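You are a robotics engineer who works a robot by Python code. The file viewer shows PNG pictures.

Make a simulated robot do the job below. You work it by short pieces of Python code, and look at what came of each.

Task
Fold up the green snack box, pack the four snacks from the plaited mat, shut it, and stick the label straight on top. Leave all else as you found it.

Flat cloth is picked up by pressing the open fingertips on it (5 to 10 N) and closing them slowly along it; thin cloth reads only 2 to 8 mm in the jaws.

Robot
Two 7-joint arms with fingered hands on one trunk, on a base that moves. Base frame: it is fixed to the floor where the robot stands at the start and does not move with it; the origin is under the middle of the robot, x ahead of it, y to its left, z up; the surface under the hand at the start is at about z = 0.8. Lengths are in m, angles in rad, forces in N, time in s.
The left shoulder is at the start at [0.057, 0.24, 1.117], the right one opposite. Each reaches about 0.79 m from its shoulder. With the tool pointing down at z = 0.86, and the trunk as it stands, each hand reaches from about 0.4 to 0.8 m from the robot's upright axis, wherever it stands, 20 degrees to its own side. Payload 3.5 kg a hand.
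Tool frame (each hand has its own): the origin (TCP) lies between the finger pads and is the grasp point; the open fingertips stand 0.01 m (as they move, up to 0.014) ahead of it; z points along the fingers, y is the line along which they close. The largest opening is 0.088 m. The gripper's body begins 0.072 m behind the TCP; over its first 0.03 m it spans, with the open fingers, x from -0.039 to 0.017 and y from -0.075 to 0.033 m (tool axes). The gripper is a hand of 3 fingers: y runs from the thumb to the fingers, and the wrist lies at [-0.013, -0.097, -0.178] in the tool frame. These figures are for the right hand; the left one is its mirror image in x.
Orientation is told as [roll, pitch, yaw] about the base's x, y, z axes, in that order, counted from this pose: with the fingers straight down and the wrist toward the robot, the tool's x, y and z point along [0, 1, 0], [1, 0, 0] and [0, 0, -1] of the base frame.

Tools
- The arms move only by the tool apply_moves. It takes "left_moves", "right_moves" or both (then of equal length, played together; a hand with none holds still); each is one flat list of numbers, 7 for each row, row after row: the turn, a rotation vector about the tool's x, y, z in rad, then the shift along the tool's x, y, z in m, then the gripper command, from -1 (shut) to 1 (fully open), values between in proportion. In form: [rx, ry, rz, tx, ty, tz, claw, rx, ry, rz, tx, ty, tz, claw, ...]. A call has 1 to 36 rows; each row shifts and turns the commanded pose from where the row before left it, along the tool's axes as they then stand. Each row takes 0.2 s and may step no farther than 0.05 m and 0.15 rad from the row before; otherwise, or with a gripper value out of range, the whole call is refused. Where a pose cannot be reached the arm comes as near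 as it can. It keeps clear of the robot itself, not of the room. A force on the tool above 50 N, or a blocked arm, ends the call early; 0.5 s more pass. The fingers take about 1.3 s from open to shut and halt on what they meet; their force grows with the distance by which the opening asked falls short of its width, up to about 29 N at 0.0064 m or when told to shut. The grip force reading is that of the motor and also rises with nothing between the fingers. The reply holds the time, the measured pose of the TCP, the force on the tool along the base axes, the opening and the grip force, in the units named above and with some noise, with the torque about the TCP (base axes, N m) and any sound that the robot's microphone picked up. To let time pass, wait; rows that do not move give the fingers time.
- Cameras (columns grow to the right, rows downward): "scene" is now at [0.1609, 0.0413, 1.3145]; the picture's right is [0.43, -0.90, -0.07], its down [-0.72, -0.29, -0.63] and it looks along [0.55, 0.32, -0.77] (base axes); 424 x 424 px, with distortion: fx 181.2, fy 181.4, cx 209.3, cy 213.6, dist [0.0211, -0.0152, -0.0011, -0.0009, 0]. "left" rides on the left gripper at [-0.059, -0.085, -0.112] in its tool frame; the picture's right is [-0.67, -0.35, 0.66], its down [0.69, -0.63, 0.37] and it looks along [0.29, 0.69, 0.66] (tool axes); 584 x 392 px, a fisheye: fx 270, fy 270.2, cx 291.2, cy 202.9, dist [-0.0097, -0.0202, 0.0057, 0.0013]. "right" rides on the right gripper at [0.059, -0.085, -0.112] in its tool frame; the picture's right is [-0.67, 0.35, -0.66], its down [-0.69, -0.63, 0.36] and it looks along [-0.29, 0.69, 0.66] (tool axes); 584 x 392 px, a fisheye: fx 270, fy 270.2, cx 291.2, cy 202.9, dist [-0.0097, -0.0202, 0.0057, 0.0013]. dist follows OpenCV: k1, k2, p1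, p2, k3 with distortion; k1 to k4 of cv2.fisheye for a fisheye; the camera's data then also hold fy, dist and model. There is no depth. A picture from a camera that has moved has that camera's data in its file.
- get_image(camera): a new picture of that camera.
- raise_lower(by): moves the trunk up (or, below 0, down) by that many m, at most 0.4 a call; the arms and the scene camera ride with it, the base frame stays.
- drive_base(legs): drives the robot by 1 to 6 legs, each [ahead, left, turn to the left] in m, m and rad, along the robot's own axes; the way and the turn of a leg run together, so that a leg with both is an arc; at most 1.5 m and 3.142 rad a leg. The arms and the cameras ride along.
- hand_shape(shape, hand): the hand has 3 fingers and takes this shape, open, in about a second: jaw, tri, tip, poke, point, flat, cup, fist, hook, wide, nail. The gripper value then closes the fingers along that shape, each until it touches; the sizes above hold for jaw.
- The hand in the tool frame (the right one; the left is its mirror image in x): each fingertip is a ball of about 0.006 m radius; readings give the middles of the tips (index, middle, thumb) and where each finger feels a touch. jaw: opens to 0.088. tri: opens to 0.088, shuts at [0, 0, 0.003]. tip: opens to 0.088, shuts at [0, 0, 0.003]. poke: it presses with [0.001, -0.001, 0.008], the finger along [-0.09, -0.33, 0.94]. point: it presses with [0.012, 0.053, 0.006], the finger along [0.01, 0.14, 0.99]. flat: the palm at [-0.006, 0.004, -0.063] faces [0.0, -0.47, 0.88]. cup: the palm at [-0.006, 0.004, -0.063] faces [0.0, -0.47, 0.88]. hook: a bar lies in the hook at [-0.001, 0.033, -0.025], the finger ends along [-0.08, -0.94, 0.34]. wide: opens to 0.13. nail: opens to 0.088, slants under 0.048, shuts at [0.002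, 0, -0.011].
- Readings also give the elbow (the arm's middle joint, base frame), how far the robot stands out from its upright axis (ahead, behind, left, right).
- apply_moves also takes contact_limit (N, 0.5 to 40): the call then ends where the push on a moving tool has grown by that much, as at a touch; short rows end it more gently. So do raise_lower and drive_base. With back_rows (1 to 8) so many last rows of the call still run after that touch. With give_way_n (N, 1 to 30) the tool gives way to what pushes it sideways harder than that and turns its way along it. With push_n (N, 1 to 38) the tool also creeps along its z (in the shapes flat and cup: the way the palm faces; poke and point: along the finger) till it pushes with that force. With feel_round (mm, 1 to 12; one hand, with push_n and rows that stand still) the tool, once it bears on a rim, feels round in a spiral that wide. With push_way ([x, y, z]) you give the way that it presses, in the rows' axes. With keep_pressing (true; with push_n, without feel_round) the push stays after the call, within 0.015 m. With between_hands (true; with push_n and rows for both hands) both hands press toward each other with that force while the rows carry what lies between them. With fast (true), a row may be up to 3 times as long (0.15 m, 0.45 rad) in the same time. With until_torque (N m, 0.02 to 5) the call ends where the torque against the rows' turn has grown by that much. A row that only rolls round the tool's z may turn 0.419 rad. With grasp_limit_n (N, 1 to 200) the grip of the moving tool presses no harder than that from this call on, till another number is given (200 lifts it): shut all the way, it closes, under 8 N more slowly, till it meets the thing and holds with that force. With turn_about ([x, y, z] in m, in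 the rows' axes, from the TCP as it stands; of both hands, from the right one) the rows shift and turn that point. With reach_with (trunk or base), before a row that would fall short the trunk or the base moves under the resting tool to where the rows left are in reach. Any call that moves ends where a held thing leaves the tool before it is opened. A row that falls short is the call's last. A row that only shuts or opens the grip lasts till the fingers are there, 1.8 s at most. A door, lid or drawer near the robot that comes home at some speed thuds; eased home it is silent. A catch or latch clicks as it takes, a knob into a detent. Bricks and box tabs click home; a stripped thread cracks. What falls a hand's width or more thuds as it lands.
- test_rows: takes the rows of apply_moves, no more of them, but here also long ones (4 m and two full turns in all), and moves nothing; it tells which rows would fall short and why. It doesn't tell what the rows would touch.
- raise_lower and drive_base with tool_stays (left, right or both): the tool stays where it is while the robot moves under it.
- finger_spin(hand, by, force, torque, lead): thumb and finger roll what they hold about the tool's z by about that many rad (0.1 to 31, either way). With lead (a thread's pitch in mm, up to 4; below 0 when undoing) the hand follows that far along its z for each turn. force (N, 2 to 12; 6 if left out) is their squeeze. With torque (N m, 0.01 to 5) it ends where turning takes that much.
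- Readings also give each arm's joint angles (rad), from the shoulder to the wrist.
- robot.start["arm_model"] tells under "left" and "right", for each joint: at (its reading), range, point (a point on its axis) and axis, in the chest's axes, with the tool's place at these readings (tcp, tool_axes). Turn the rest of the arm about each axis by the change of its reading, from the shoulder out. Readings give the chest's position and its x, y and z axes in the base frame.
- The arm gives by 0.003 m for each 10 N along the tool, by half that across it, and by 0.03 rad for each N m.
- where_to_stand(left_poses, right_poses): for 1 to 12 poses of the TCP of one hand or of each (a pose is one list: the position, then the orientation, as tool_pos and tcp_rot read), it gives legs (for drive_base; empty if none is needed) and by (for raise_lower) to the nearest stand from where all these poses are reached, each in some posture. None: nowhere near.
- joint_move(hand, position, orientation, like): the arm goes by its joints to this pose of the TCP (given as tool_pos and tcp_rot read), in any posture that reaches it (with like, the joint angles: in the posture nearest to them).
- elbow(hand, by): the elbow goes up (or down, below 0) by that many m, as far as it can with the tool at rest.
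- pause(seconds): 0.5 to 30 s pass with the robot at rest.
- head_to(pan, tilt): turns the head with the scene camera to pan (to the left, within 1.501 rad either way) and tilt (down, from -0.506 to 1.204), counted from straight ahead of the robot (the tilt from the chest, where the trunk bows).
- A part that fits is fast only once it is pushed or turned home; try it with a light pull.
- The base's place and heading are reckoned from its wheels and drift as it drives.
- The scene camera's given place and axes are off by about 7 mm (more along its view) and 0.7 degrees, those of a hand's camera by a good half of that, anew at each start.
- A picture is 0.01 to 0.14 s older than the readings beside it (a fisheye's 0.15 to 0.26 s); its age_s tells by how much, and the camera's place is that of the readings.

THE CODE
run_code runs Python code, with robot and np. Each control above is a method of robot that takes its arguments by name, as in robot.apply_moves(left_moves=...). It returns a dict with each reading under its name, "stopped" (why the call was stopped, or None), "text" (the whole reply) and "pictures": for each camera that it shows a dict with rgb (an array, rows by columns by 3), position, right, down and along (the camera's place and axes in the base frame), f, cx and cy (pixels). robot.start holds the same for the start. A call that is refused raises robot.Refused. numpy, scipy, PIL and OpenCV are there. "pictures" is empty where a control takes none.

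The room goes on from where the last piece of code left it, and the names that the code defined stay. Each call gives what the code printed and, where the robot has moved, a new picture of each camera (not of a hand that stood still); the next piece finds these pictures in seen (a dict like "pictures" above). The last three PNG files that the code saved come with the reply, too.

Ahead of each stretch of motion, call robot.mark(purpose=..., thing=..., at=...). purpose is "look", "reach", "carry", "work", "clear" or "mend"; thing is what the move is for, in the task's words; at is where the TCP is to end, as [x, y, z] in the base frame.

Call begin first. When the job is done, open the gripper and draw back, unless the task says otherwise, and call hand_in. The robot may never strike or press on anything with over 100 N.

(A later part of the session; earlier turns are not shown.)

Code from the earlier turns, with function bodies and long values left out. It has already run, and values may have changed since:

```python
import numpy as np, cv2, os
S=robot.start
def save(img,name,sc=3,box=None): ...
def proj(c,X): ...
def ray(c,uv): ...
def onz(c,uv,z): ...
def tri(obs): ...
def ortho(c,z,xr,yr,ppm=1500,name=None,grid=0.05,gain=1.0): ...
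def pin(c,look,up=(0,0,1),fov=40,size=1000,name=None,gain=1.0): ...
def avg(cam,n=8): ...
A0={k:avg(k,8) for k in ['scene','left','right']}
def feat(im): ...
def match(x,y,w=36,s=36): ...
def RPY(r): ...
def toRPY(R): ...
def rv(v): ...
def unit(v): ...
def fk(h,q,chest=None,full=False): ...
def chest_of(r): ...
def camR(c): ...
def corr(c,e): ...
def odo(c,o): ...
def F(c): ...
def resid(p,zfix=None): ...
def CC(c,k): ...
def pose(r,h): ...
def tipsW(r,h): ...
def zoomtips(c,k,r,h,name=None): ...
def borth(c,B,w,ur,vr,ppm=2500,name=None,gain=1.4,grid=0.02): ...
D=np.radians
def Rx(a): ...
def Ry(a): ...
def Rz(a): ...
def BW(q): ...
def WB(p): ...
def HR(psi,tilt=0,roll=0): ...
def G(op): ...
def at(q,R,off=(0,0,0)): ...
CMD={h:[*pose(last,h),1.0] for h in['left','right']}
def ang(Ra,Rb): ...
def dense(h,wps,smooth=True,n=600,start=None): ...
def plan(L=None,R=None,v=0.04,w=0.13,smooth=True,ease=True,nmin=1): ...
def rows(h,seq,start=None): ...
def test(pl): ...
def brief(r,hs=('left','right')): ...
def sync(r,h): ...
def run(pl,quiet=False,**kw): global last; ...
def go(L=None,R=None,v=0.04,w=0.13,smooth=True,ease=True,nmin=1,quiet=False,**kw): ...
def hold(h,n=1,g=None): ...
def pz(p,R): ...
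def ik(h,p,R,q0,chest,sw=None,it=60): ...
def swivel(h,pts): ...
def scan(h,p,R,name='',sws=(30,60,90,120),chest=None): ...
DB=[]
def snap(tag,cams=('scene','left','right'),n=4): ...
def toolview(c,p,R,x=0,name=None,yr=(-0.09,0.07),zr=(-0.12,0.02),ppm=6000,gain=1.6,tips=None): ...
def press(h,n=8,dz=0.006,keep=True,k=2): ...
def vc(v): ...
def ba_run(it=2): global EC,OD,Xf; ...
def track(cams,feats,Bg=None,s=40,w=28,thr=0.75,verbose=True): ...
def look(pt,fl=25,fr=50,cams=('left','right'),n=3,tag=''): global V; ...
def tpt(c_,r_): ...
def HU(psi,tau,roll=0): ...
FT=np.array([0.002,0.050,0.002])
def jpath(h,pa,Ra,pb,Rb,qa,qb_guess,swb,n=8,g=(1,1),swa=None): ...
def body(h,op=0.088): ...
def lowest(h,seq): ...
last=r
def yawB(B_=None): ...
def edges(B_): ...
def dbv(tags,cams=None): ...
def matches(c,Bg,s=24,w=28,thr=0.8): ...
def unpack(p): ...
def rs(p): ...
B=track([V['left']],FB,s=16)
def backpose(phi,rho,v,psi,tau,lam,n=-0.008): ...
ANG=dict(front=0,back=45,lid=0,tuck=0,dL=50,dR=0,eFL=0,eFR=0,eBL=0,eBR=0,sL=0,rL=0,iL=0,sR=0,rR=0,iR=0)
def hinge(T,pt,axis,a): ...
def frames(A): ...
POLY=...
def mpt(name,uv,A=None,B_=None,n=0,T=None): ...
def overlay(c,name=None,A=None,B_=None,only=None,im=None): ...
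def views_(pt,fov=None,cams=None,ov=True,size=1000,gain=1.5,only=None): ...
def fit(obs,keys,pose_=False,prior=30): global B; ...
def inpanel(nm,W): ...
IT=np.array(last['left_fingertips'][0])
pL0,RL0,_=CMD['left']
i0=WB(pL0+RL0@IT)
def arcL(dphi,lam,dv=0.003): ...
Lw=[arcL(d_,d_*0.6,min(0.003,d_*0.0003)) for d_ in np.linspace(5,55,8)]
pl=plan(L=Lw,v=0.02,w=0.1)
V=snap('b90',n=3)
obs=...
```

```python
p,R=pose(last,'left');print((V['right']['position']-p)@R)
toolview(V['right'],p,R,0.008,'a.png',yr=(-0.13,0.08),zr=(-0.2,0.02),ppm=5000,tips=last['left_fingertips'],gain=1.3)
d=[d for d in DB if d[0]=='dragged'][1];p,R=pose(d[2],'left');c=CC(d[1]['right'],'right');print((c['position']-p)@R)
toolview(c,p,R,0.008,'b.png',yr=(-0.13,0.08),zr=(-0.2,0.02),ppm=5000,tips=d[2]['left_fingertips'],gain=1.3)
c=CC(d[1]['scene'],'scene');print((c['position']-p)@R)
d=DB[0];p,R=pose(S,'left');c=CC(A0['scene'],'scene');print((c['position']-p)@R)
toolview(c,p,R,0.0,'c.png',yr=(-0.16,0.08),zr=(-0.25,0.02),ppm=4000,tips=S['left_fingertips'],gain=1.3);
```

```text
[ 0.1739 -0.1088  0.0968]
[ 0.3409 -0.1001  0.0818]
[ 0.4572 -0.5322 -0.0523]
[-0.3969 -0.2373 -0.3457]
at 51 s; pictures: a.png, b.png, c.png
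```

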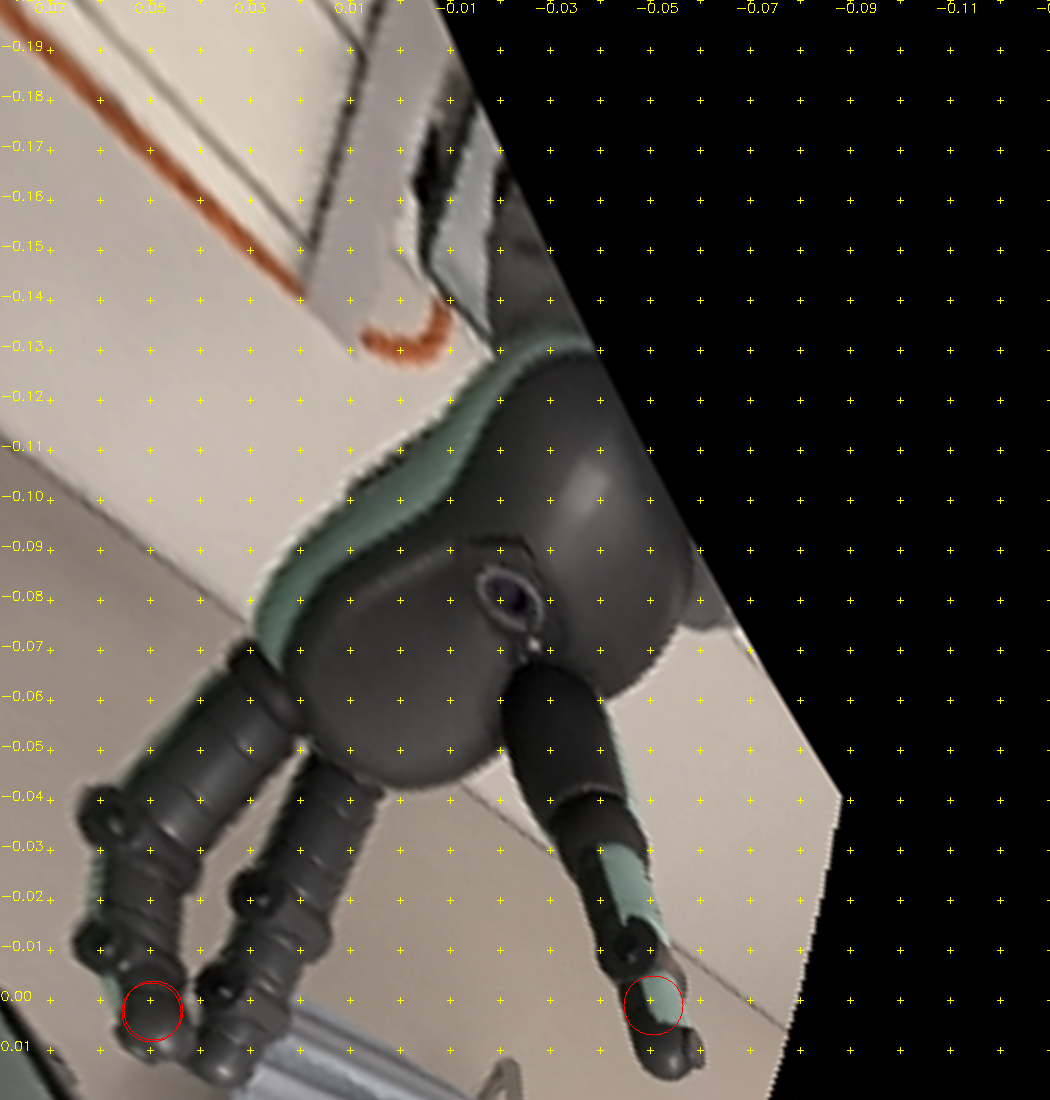

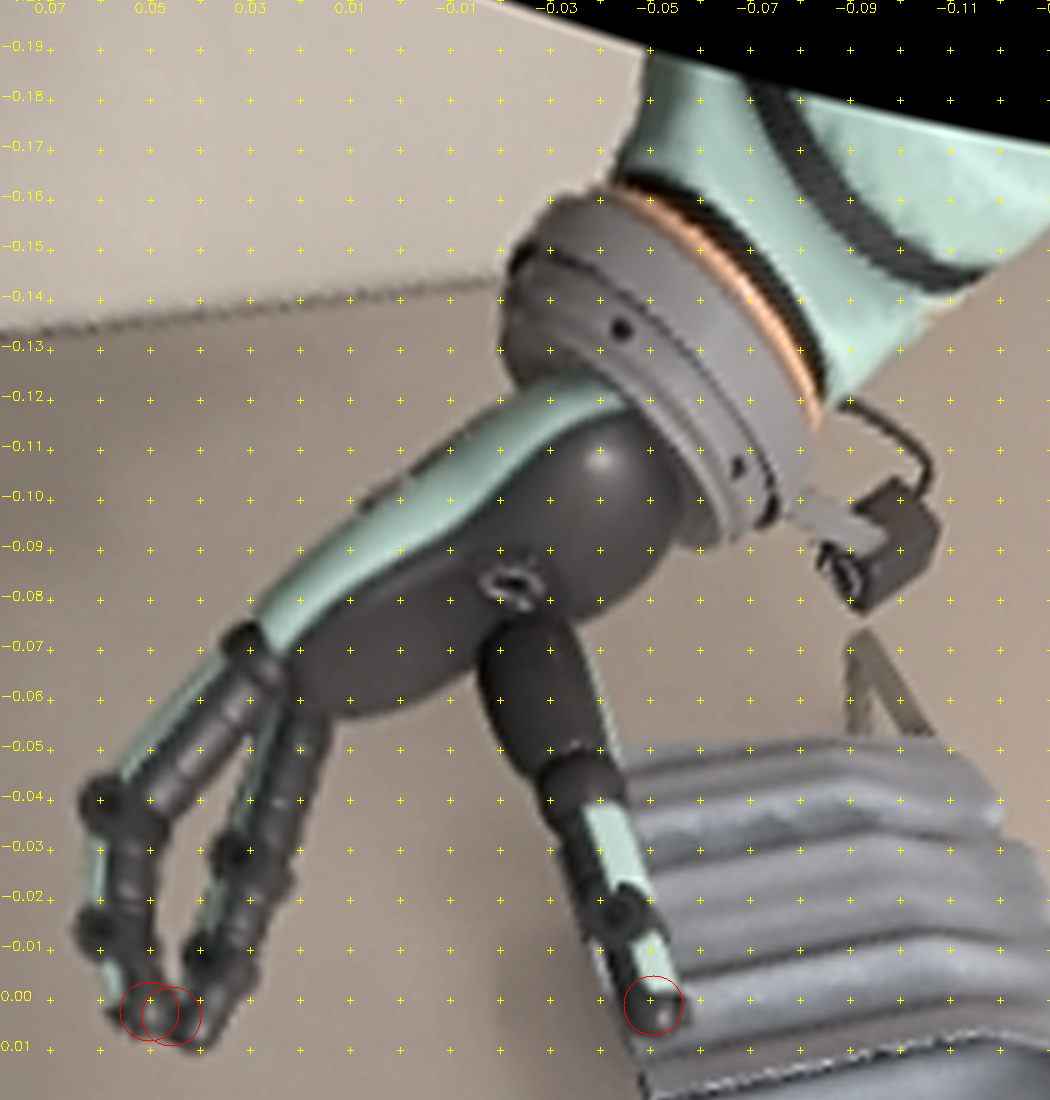

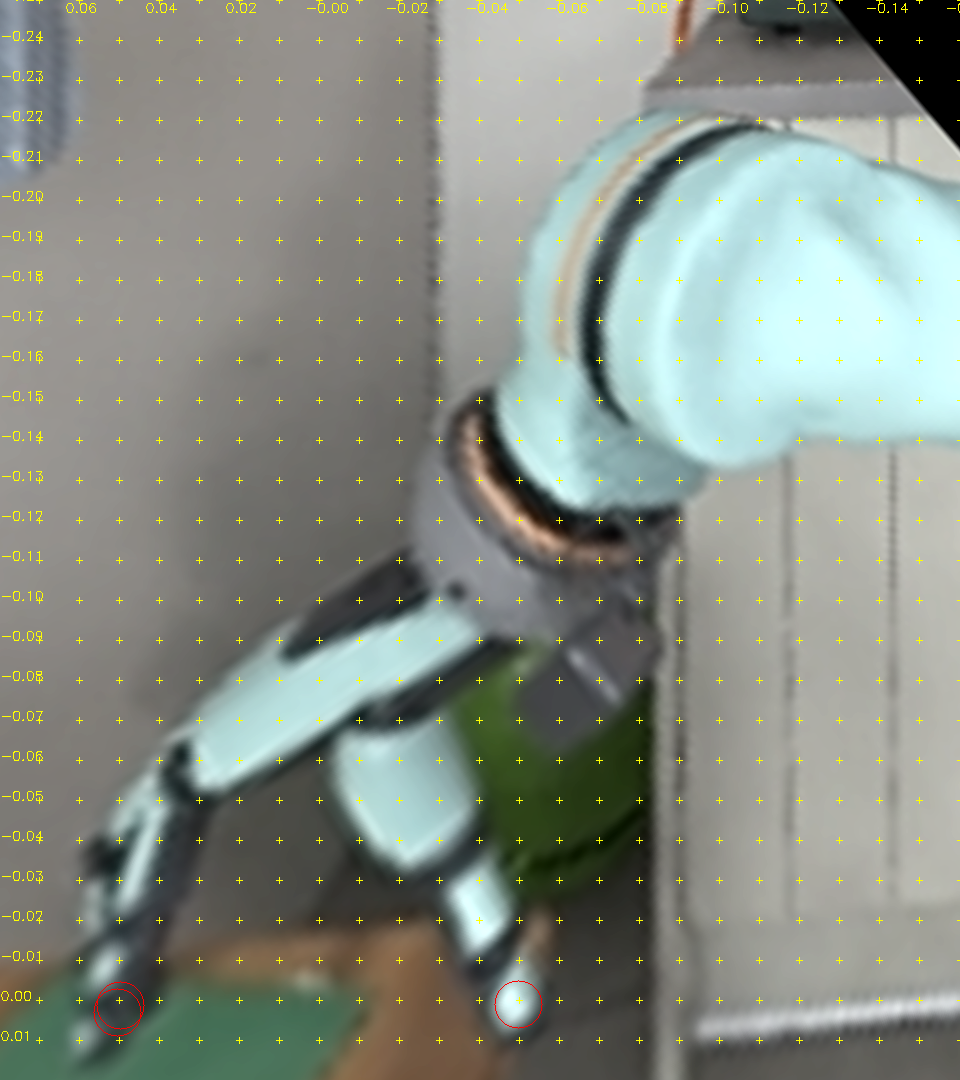

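```python
RU=HU(-80,85,0)
Lw=[(*backpose(55,0.115,0.15,-82,76,15,-0.004),1),(at((0.172,0.175,0.04),HU(-80,82,6),FT),HU(-80,82,6),1),(at((0.18,0.166,0.016),RU,FT),RU,1),(at((0.184,0.14,0.0125),RU,FT),RU,1)]
Lw2=[(at((0.19,0.088,0.0125),RU,FT),RU,1)]
test(plan(L=Lw+Lw2,v=0.03))
scan('left',*Lw2[0][:2],sws=(60,))
```

```text
every row is in reach
left fingertips at the last pose, as now bent (base frame): [[0.725, 0.584, 0.816], [0.712, 0.58, 0.815], [0.722, 0.576, 0.915]]

  sw 60 e0.000 [ 1.08  0.73 -0.57  0.78  2.26 -1.53  2.22] elb [0.38 0.74 1.01] wr [0.67 0.74 0.98] OK
at 51 s; pictures: scene
```

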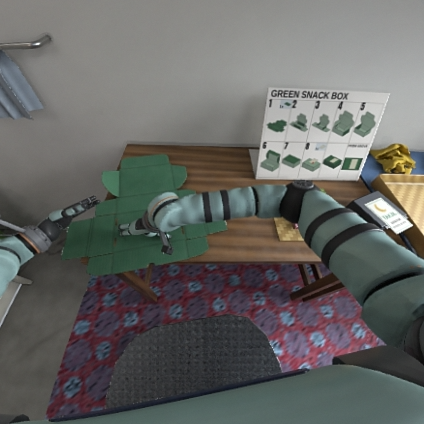

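```python
robot.mark(purpose="mend",thing="green snack box: fingers under the lid again",at=[float(x) for x in Lw2[-1][0]])
r=press('right',12,0.0,k=1)
r=go(L=Lw,v=0.035)
r=go(L=Lw2,v=0.012,contact_limit=6)
V=snap('in',n=3)
views_(BW((0.17,0.1,0.01)),fov=dict(left=70,scene=40),cams=['scene','left'])
```

```text
t 51.4 stopped: None {}
  right tcpB [-0.031   0.0123 -0.0066] err [0. 0. 0.] 0.0 F [-0.7 -1.3 10.7] open 0.1298 0.2 elbow [0.4254, 0.1166, 1.0145]
    tipsB [[-0.0187, 0.0821, 0.0051], [-0.0047, 0.0787, 0.0076], [-0.0526, -0.0554, 0.007]] q [1.332, 0.379, -1.363, 1.642, 1.094, -1.005, 0.515]
   > left_mean force: [-0.28, 0.37, 0.2]
   > right_mean force: [-0.11, -0.81, 9.73]
   > right_still pressing with: 12
   > right_touch: [[0.0056, 0.07, -0.01], [-0.0057, 0.0748, -0.0054], [0.0007, -0.0709, -0.0091]]
   > right joints allow a turn about the tool's z of: [1.571, -1.745]
t 54.3 stopped: None {}
  left tcpB [0.1873 0.1375 0.0633] err [ 1.  -0.4  0.8] 0.006 F [0.5 0.3 0.3] open 0.0877 0.1 elbow [0.3692, 0.7579, 1.0061]
    tipsB [[0.1924, 0.1408, 0.0139], [0.1783, 0.1381, 0.0136], [0.1884, 0.1321, 0.1136]] q [1.037, 0.785, -0.469, 0.761, 2.281, -1.655, 2.196]
   > right_still pressing with: 12
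   > right_touch: [[0.0065, 0.071, -0.0081], [-0.0061, 0.0749, -0.0066], [0.0015, -0.0713, -0.0091]]
   > left joints allow a turn about the tool's z of: [2.269, -0.175]
t 56.9 stopped: None {}
  left tcpB [0.1933 0.0865 0.0642] err [0.8 0.5 1.7] 0.005 F [-0.5  0.9 -0.8] open 0.0883 0.1 elbow [0.376, 0.7468, 1.0017]
    tipsB [[0.197, 0.09, 0.0143], [0.1839, 0.0851, 0.0139], [0.1943, 0.0806, 0.115]] q [1.058, 0.723, -0.504, 0.822, 2.206, -1.562, 2.253]
   > left_touch: [[-0.0057, 0.0325, -0.0288], -, -]
   > right_still pressing with: 12
   > right_touch: [[0.0054, 0.0707, -0.008], [-0.0062, 0.0753, -0.0062], [0.0023, -0.0713, -0.0092]]
   > left joints allow a turn about the tool's z of: [2.269, -0.175]
at 57 s; pictures: scene, left, v_scene.png, v_left.png
```

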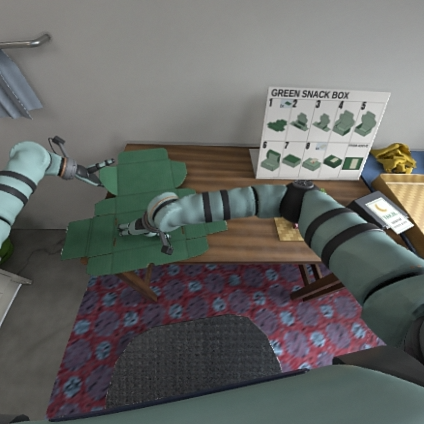

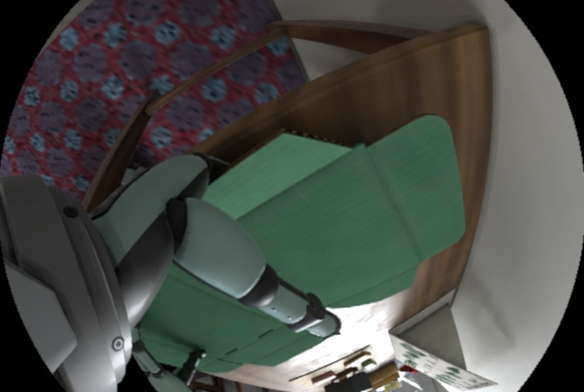

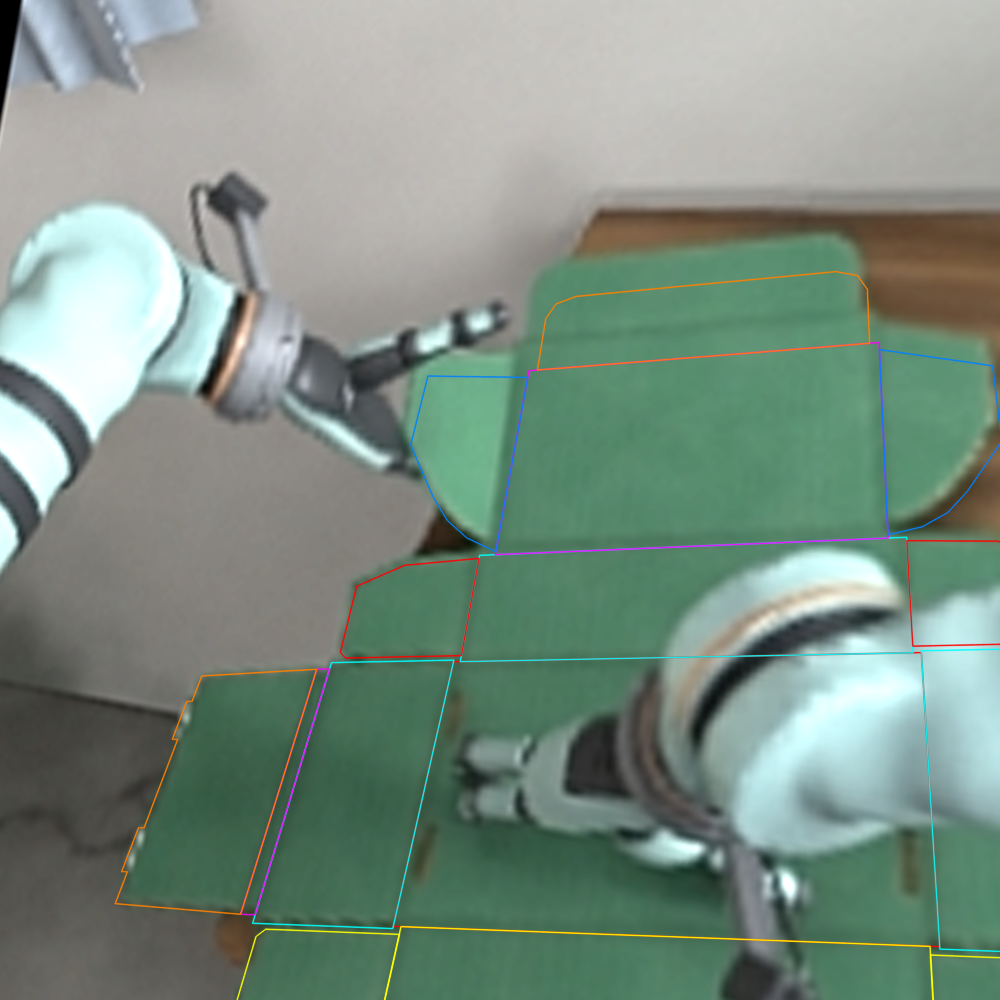

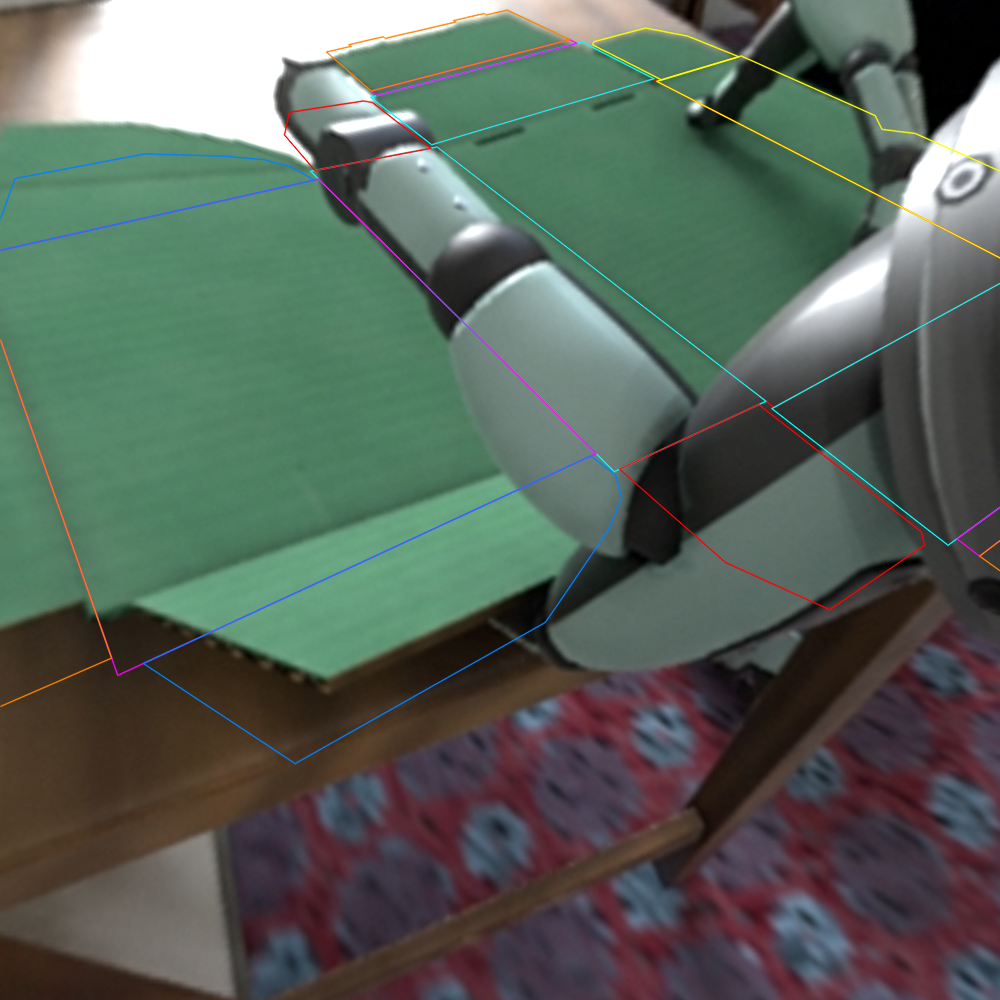

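```python
def body(h,op=0.088):
    a=op/2+0.006
    pts=[((0.005,a,0.002),.006),((-.009,a,.003),.006),((0,-a,.001),.006),((0.008,0.5*a+.014,-.028),.008),((-.012,0.5*a+.03,-.037),.009),((0.010,.025,-.064),.010),((-.014,.025,-.067),.010),
     ((0,-.5*a-.016,-.043),.009),((0.003,-.028,-.062),.016),((-.004,0.003,-.078),.018),((-.008,-.03,-.098),.022),((-.013,-.055,-.122),.038),((-.013,-.097,-.178),.048),((.064,-.092,-.118),.02),((.035,-.078,-.125),.01),
     ((0,-.8*a-.006,-.017),.007),((-.011,.75*a+.018,-.013),.008),((0.006,.78*a+.005,-.013),.007),((0.009,.25*a+.019,-.046),.008),((-.013,.25*a+.028,-.052),.008)]
    P_=np.array([p for p,_ in pts]);P_[:,0]*=1 if h=='right' else -1
    return P_,np.array([r for _,r in pts])
NM=['idx','mid','thumb','iPIP','mPIP','iMCP','mMCP','tMP','thenar','palm','heel','flange','wrist','cam','brk','tIP','mDIP','iDIP','iProx','mProx']
def polydist(nm,W,T):
    R,t=T[nm];q=(WB(W)-t)@R;Pl=np.array(POLY[nm],np.float32)*1000
    d=np.array([max(0,-cv2.pointPolygonTest(Pl,(float(a*1000),float(b*1000)),True))/1000 for a,b in q[:,:2]])
    return np.hypot(d,q[:,2]+0.001)-0.001
def clear(h,p,R,op,A=None,panels=None,thr=0.006):
    P_,r_=body(h,op);W=p+P_@R.T;T=frames(A or ANG);o=[]
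    for nm in panels or POLY:
        d=polydist(nm,W,T)-r_
        o+=['%s/%s %.0f'%(NM[i],nm,d[i]*1000) for i in np.where(d<thr)[0]]
    return o
def handgap(pl_,Rl_,opl,pr_,Rr_,opr):
    a,ra=body('left',opl);b,rb=body('right',opr);A_=pl_+a@Rl_.T;B_=pr_+b@Rr_.T
    d=np.linalg.norm(A_[:,None]-B_[None],axis=2)-ra[:,None]-rb[None];i,j=np.unravel_index(d.argmin(),d.shape);return '%s-%s %.0f'%(NM[i],NM[j],d.min()*1000)
AR=[(12,0.121,0.084,-80,0),(25,0.119,0.082,-81,5),(40,0.113,0.081,-84,12),(55,0.106,0.08,-88,20),(70,0.099,0.08,-92,28),(85,0.092,0.08,-96,35),(100,0.087,0.08,-100,42),(115,0.084,0.08,-102,50),(128,0.084,0.08,-104,57)]
q=np.array(last['left_joint angles']);CH=chest_of(last)
for ph,rho,v,psi,lam in AR:
    p,R=backpose(ph,rho,v,psi,85,lam);A=dict(ANG);A.update(back=ph,lid=0,dL=30)
    q,e,pts=ik('left',p,R,q,CH,D(45))
    print(ph,np.round(q,2),'wr',np.round(WB(pts[5]),2),'el',np.round(pts[3],2),clear('left',p,R,0.088,A),handgap(p,R,.088,*pose(last,'right'),.13),clear('right',*pose(last,'right'),.13,A,['lid','back','tuck','dL','dR','eBL','eBR']))
test(plan(L=[(*backpose(ph,rho,v,psi,85,lam),1) for ph,rho,v,psi,lam in AR],v=0.02,w=0.1));
```

```text
12 [ 0.88  0.67 -0.26  1.05  1.96 -1.46  2.17] wr [0.12 0.25 0.17] el [0.35 0.75 0.96] ['idx/lid 0', 'mid/lid 0', 'mDIP/lid 2', 'iDIP/lid -6', 'iPIP/dL -7', 'iMCP/dL -6', 'mMCP/dL 1', 'mDIP/dL 2', 'iDIP/dL -8', 'iProx/dL -6', 'mProx/dL 3'] flange-mPIP 163 []
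25 [ 0.78  0.7  -0.22  1.25  1.91 -1.37  2.14] wr [0.09 0.25 0.18] el [0.32 0.76 0.95] ['idx/lid 1', 'mid/lid -1', 'mDIP/lid 1', 'iDIP/lid -8', 'iPIP/dL -7', 'iMCP/dL -6', 'mMCP/dL -1', 'mDIP/dL 2', 'iDIP/dL -7', 'iProx/dL -6', 'mProx/dL 1'] flange-mPIP 156 []
40 [ 0.68  0.73 -0.16  1.44  1.88 -1.32  2.08] wr [0.06 0.25 0.19] el [0.3  0.78 0.94] ['idx/lid 1', 'mid/lid -1', 'iPIP/lid 5', 'mDIP/lid 0', 'iDIP/lid -6', 'iPIP/dL -6', 'mPIP/dL 6', 'iMCP/dL -5', 'mMCP/dL -1', 'palm/dL 4', 'mDIP/dL 1', 'iDIP/dL -5', 'iProx/dL -5', 'mProx/dL 0'] mMCP-mPIP 146 []
55 [ 0.59  0.75 -0.11  1.61  1.84 -1.3   2.03] wr [0.03 0.25 0.2 ] el [0.27 0.79 0.93] ['idx/lid 2', 'mid/lid -2', 'iPIP/lid 3', 'mDIP/lid -1', 'iDIP/lid -5', 'iPIP/dL -5', 'mPIP/dL 4', 'iMCP/dL -3', 'mMCP/dL -1', 'palm/dL 1', 'mDIP/dL -0', 'iDIP/dL -3', 'iProx/dL -4', 'mProx/dL -1'] mDIP-mPIP 131 []
70 [ 0.48  0.75 -0.07  1.78  1.76 -1.26  1.98] wr [-0.01  0.25  0.2 ] el [0.25 0.8  0.92] ['idx/lid 3', 'mid/lid -3', 'iPIP/lid 2', 'mDIP/lid -3', 'iDIP/lid -4', 'iPIP/dL -4', 'mPIP/dL 3', 'iMCP/dL -1', 'mMCP/dL -2', 'palm/dL -3', 'mDIP/dL -2', 'iDIP/dL -2', 'iProx/dL -2', 'mProx/dL -1'] mDIP-mPIP 111 []
85 [ 0.36  0.74 -0.03  1.94  1.63 -1.18  1.9 ] wr [-0.05  0.24  0.2 ] el [0.21 0.8  0.9 ] ['idx/lid 4', 'mid/lid -4', 'iPIP/lid 1', 'mDIP/lid -4', 'iDIP/lid -3', 'iPIP/dL -3', 'mPIP/dL 2', 'iMCP/dL 0', 'mMCP/dL -3', 'palm/dL -6', 'mDIP/dL -3', 'iDIP/dL -1', 'iProx/dL -1', 'mProx/dL -2'] thumb-palm 88 []
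100 [ 0.23  0.71 -0.02  2.07  1.46 -1.06  1.82] wr [-0.09  0.23  0.18] el [0.17 0.8  0.89] ['mDIP/back 6', 'idx/lid 5', 'mid/lid -5', 'iPIP/lid 0', 'mDIP/lid -5', 'iDIP/lid -1', 'iPIP/dL -2', 'mPIP/dL 1', 'iMCP/dL 2', 'mMCP/dL -6', 'palm/dL -10', 'mDIP/dL -5', 'iDIP/dL 1', 'iProx/dL 0', 'mProx/dL -3'] thumb-palm 62 []
115 [ 0.1   0.68 -0.04  2.16  1.31 -0.89  1.69] wr [-0.12  0.22  0.16] el [0.14 0.79 0.88] ['mDIP/back 3', 'idx/lid 5', 'mid/lid -5', 'iPIP/lid 1', 'mDIP/lid -7', 'iDIP/lid -0', 'iPIP/dL -1', 'mPIP/dL 0', 'iMCP/dL 4', 'mMCP/dL -9', 'palm/dL -15', 'mDIP/dL -6', 'iDIP/dL 2', 'iProx/dL 2', 'mProx/dL -3'] thumb-palm 42 []
128 [-0.01  0.64 -0.07  2.2   1.18 -0.71  1.56] wr [-0.15  0.22  0.13] el [0.1  0.78 0.87] ['mDIP/back 4', 'idx/lid 6', 'mid/lid -6', 'iPIP/lid 1', 'mDIP/lid -8', 'iDIP/lid 1', 'iPIP/dL 1', 'mPIP/dL -1', 'mMCP/dL -9', 'thenar/dL 3', 'palm/dL -19', 'heel/dL 1', 'mDIP/dL -7', 'iDIP/dL 3', 'iProx/dL 4', 'mProx/dL -3'] mid-mPIP 30 ['flange/lid -8', 'wrist/lid -19', 'flange/tuck 5', 'wrist/tuck -34', 'wrist/dR -8']
every row is in reach
left fingertips at the last pose, as now bent (base frame): [[0.556, 0.561, 0.881], [0.552, 0.56, 0.866], [0.464, 0.53, 0.906]]
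at 57 s; pictures: scene
```

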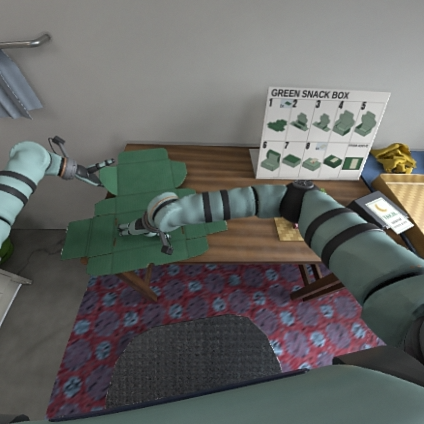

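```python
AR=[(12,0.121,0.083,-80,86,0),(25,0.119,0.081,-81,90,5),(40,0.113,0.08,-84,94,12),(55,0.106,0.08,-88,97,20),(70,0.099,0.08,-92,99,28),(85,0.092,0.08,-96,100,35),(97,0.088,0.08,-99,101,41),(113,0.085,0.08,-101,102,49),(128,0.084,0.08,-102,102,57)]
W_=[(*backpose(ph,rho,v,psi,tau,lam),1) for ph,rho,v,psi,tau,lam in AR]
t_=test(plan(L=W_,v=0.02,w=0.1))
for (ph,*_),(p,R,g) in zip(AR,W_):
    A=dict(ANG);A.update(back=ph,lid=0,dL=30);print(ph,clear('left',p,R,.088,A,thr=0))
if 'every row' in t_['text']:
    robot.mark(purpose="work",thing="green snack box: fold the back wall up",at=[float(x) for x in W_[6][0]])
    r=go(L=W_[:7],v=0.02,w=0.1)
    ANG.update(back=95,lid=8)
    V=snap('b97',n=3);views_(BW((0.05,0.04,0.08)))
```

```text
every row is in reach
left fingertips at the last pose, as now bent (base frame): [[0.557, 0.56, 0.88], [0.551, 0.562, 0.866], [0.461, 0.548, 0.91]]
12 ['iDIP/lid -7', 'iPIP/dL -7', 'iMCP/dL -6', 'iDIP/dL -8', 'iProx/dL -6']
25 ['mid/lid -1', 'iDIP/lid -6', 'iPIP/dL -5', 'iMCP/dL -1', 'iDIP/dL -6', 'iProx/dL -2']
40 ['mid/lid -2', 'iDIP/lid -4', 'iPIP/dL -2', 'iDIP/dL -3']
55 ['mid/lid -2', 'iDIP/lid -2', 'iDIP/dL -1']
70 ['mid/lid -3', 'iDIP/lid -0', 'palm/dL -0']
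85 ['mid/lid -4', 'mDIP/lid -0', 'thenar/dL -3', 'palm/dL -1']
97 ['mid/lid -5', 'mDIP/lid -1', 'thenar/dL -9', 'mDIP/dL -0']
113 ['mid/lid -5', 'mDIP/lid -2', 'thenar/dL -15', 'mDIP/dL -2']
128 ['mid/lid -6', 'mDIP/lid -3', 'thenar/dL -14', 'mDIP/dL -3']
t 60.2 stopped: None {}
  left tcpB [0.0272 0.0848 0.1226] err [-0.7  1.3  3.6] 0.016 F [3.4 2.4 1.2] open 0.0805 0.0 elbow [0.2147, 0.8221, 0.9289]
    tipsB [[0.0633, 0.0784, 0.1029], [0.0632, 0.0815, 0.0867], [-0.0137, 0.0866, 0.1507]] q [0.384, 0.866, -0.08, 1.855, 1.958, -1.222, 1.548]
   > left_touch: [[-0.0018, 0.0372, 0.005], [0.0103, 0.0471, 0.0039], [-0.0145, -0.0177, -0.0696]]
   > right_still pressing with: 12
   > right_touch: [[0.0057, 0.0696, -0.0071], [-0.0061, 0.0754, -0.0051], [0.0036, -0.071, -0.0084]]
   > left joints allow a turn about the tool's z of: [1.92, -1.396]
at 61 s; pictures: scene, left, v_scene.png, v_left.png, v_right.png
```

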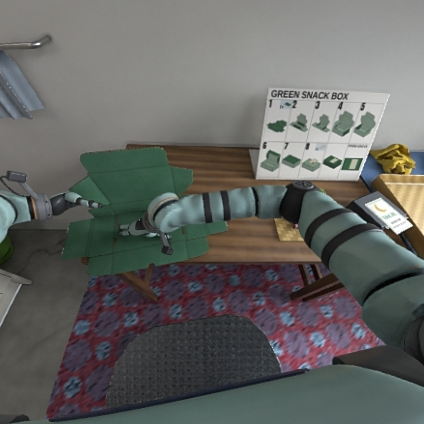

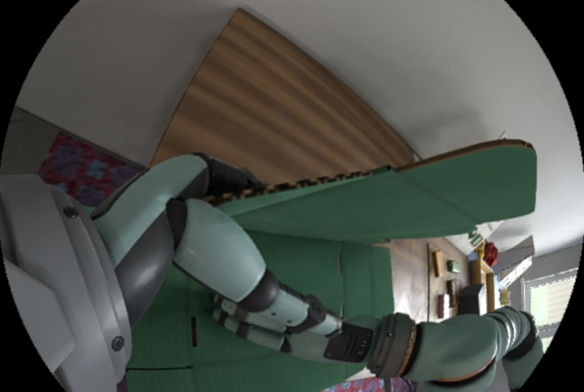

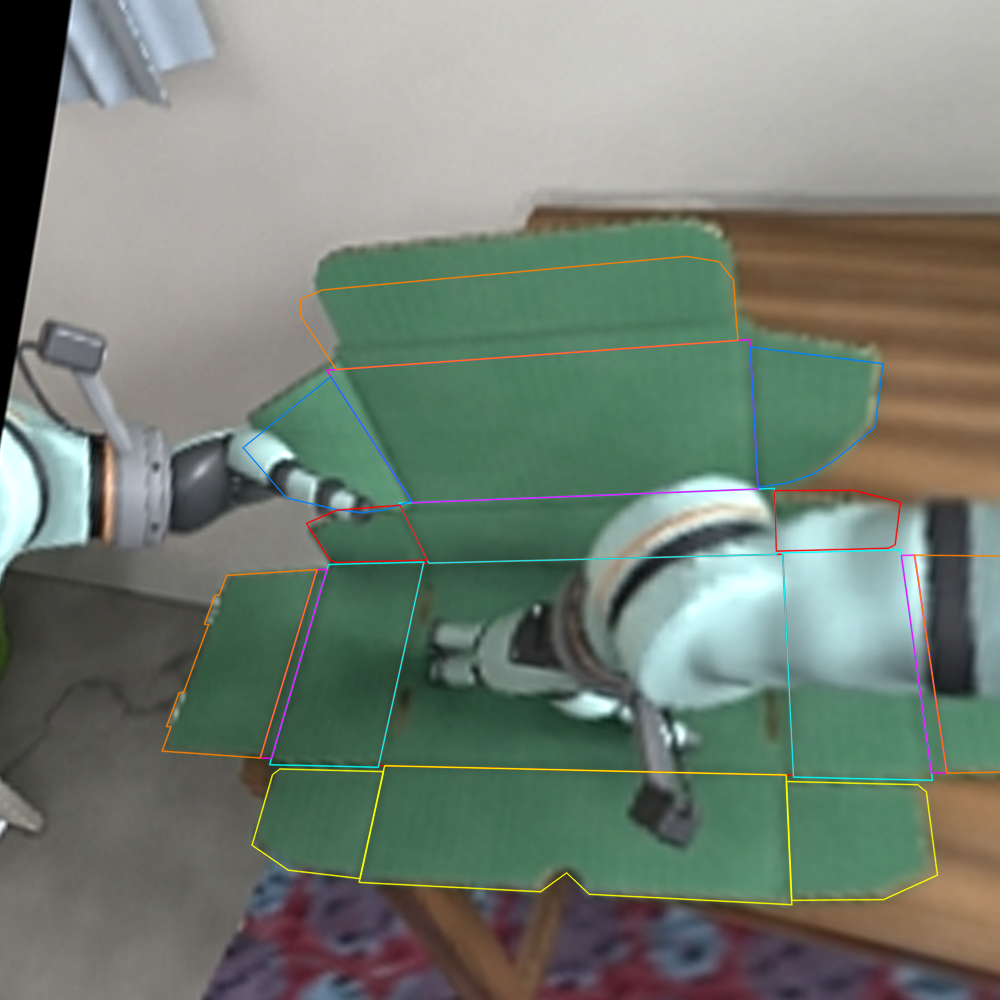

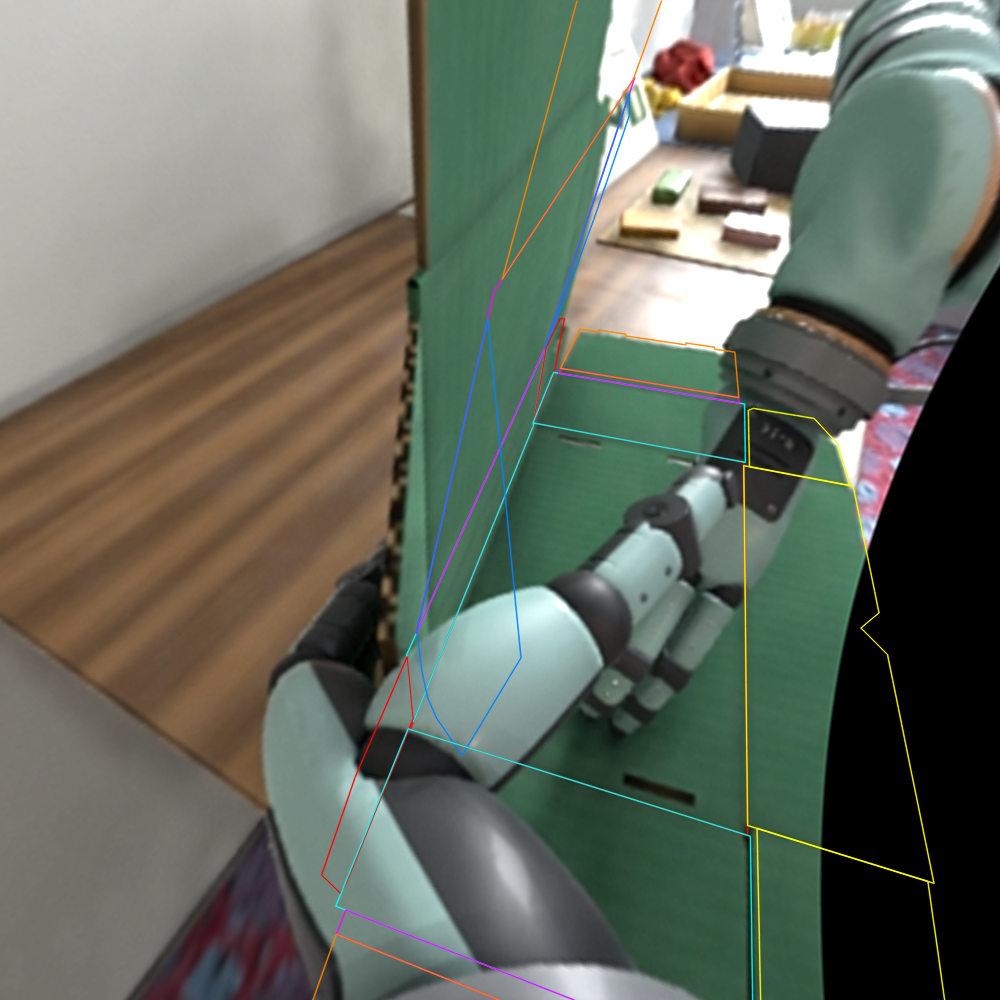

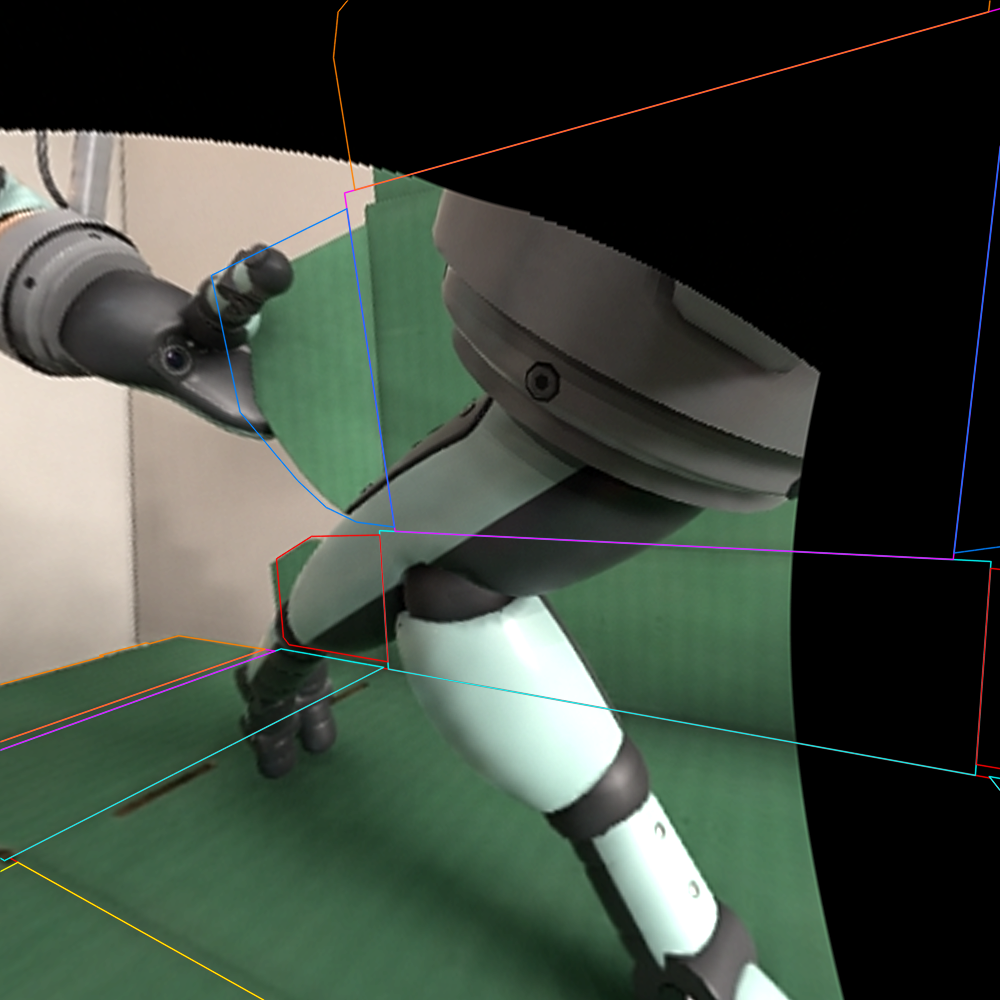

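```python
AR=[(105,0.086,0.082,-99,100,42),(114,0.084,0.083,-99,99,43),(124,0.083,0.083,-99,98,45)]
W_=[(*backpose(ph,rho,v,psi,tau,lam),1) for ph,rho,v,psi,tau,lam in AR]
t_=test(plan(L=W_,v=0.012,w=0.08))
for (ph,*_),(p,R,g) in zip(AR,W_):
    A=dict(ANG);A.update(back=ph,lid=0,dL=15);print(ph,clear('left',p,R,.088,A,thr=0.003),WB(p+R@[.013,-.097,-.178]),handgap(p,R,.088,*pose(last,'right'),.13))
if 'every row' in t_['text']:
    robot.mark(purpose="work",thing="green snack box: crease the back wall",at=[float(x) for x in W_[-1][0]])
    r=go(L=W_,v=0.012,w=0.08)
    ANG.update(back=122,lid=-3,dL=12)
    V=snap('b122',n=3);views_(BW((0.03,0.04,0.06)))
```

```text
every row is in reach
left fingertips at the last pose, as now bent (base frame): [[0.551, 0.561, 0.885], [0.558, 0.566, 0.868], [0.468, 0.557, 0.898]]
105 ['mid/lid -5', 'mDIP/lid -1', 'iDIP/lid 2', 'mMCP/dL -1', 'palm/dL -10', 'mDIP/dL -1'] [-0.0563  0.263   0.1794] mid-mPIP 62
114 ['mid/lid -5', 'mDIP/lid -2', 'iDIP/lid 2', 'mMCP/dL -0', 'palm/dL -9', 'mDIP/dL -2', 'iDIP/dL 3', 'mProx/dL 3'] [-0.0844  0.2619  0.1564] mid-mPIP 50
124 ['mid/lid -5', 'mDIP/lid -2', 'iDIP/lid 2', 'mMCP/dL -1', 'palm/dL -10', 'mDIP/dL -2', 'iDIP/dL 3', 'mProx/dL 2'] [-0.1108  0.2594  0.1293] mid-mPIP 37
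t 65.3 stopped: None {}
  left tcpB [-0.0169  0.0844  0.0885] err [1.4 0.6 2.9] 0.012 F [ 3.5 -0.7  5.2] open 0.0783 0.0 elbow [0.1286, 0.7773, 0.8674]
    tipsB [[0.033, 0.0823, 0.0832], [0.0314, 0.0835, 0.0694], [-0.0639, 0.082, 0.0978]] q [0.08, 0.607, 0.068, 2.04, 1.737, -1.007, 1.058]
   > left_touch: [-, [0.0109, 0.048, 0.0025], -]
   > right_still pressing with: 12
   > right_touch: [[0.0063, 0.0699, -0.0085], [-0.0059, 0.075, -0.0061], [0.0028, -0.0713, -0.0077]]
   > left joints allow a turn about the tool's z of: [1.571, -2.094]
at 66 s; pictures: scene, left, v_scene.png, v_left.png, v_right.png
```

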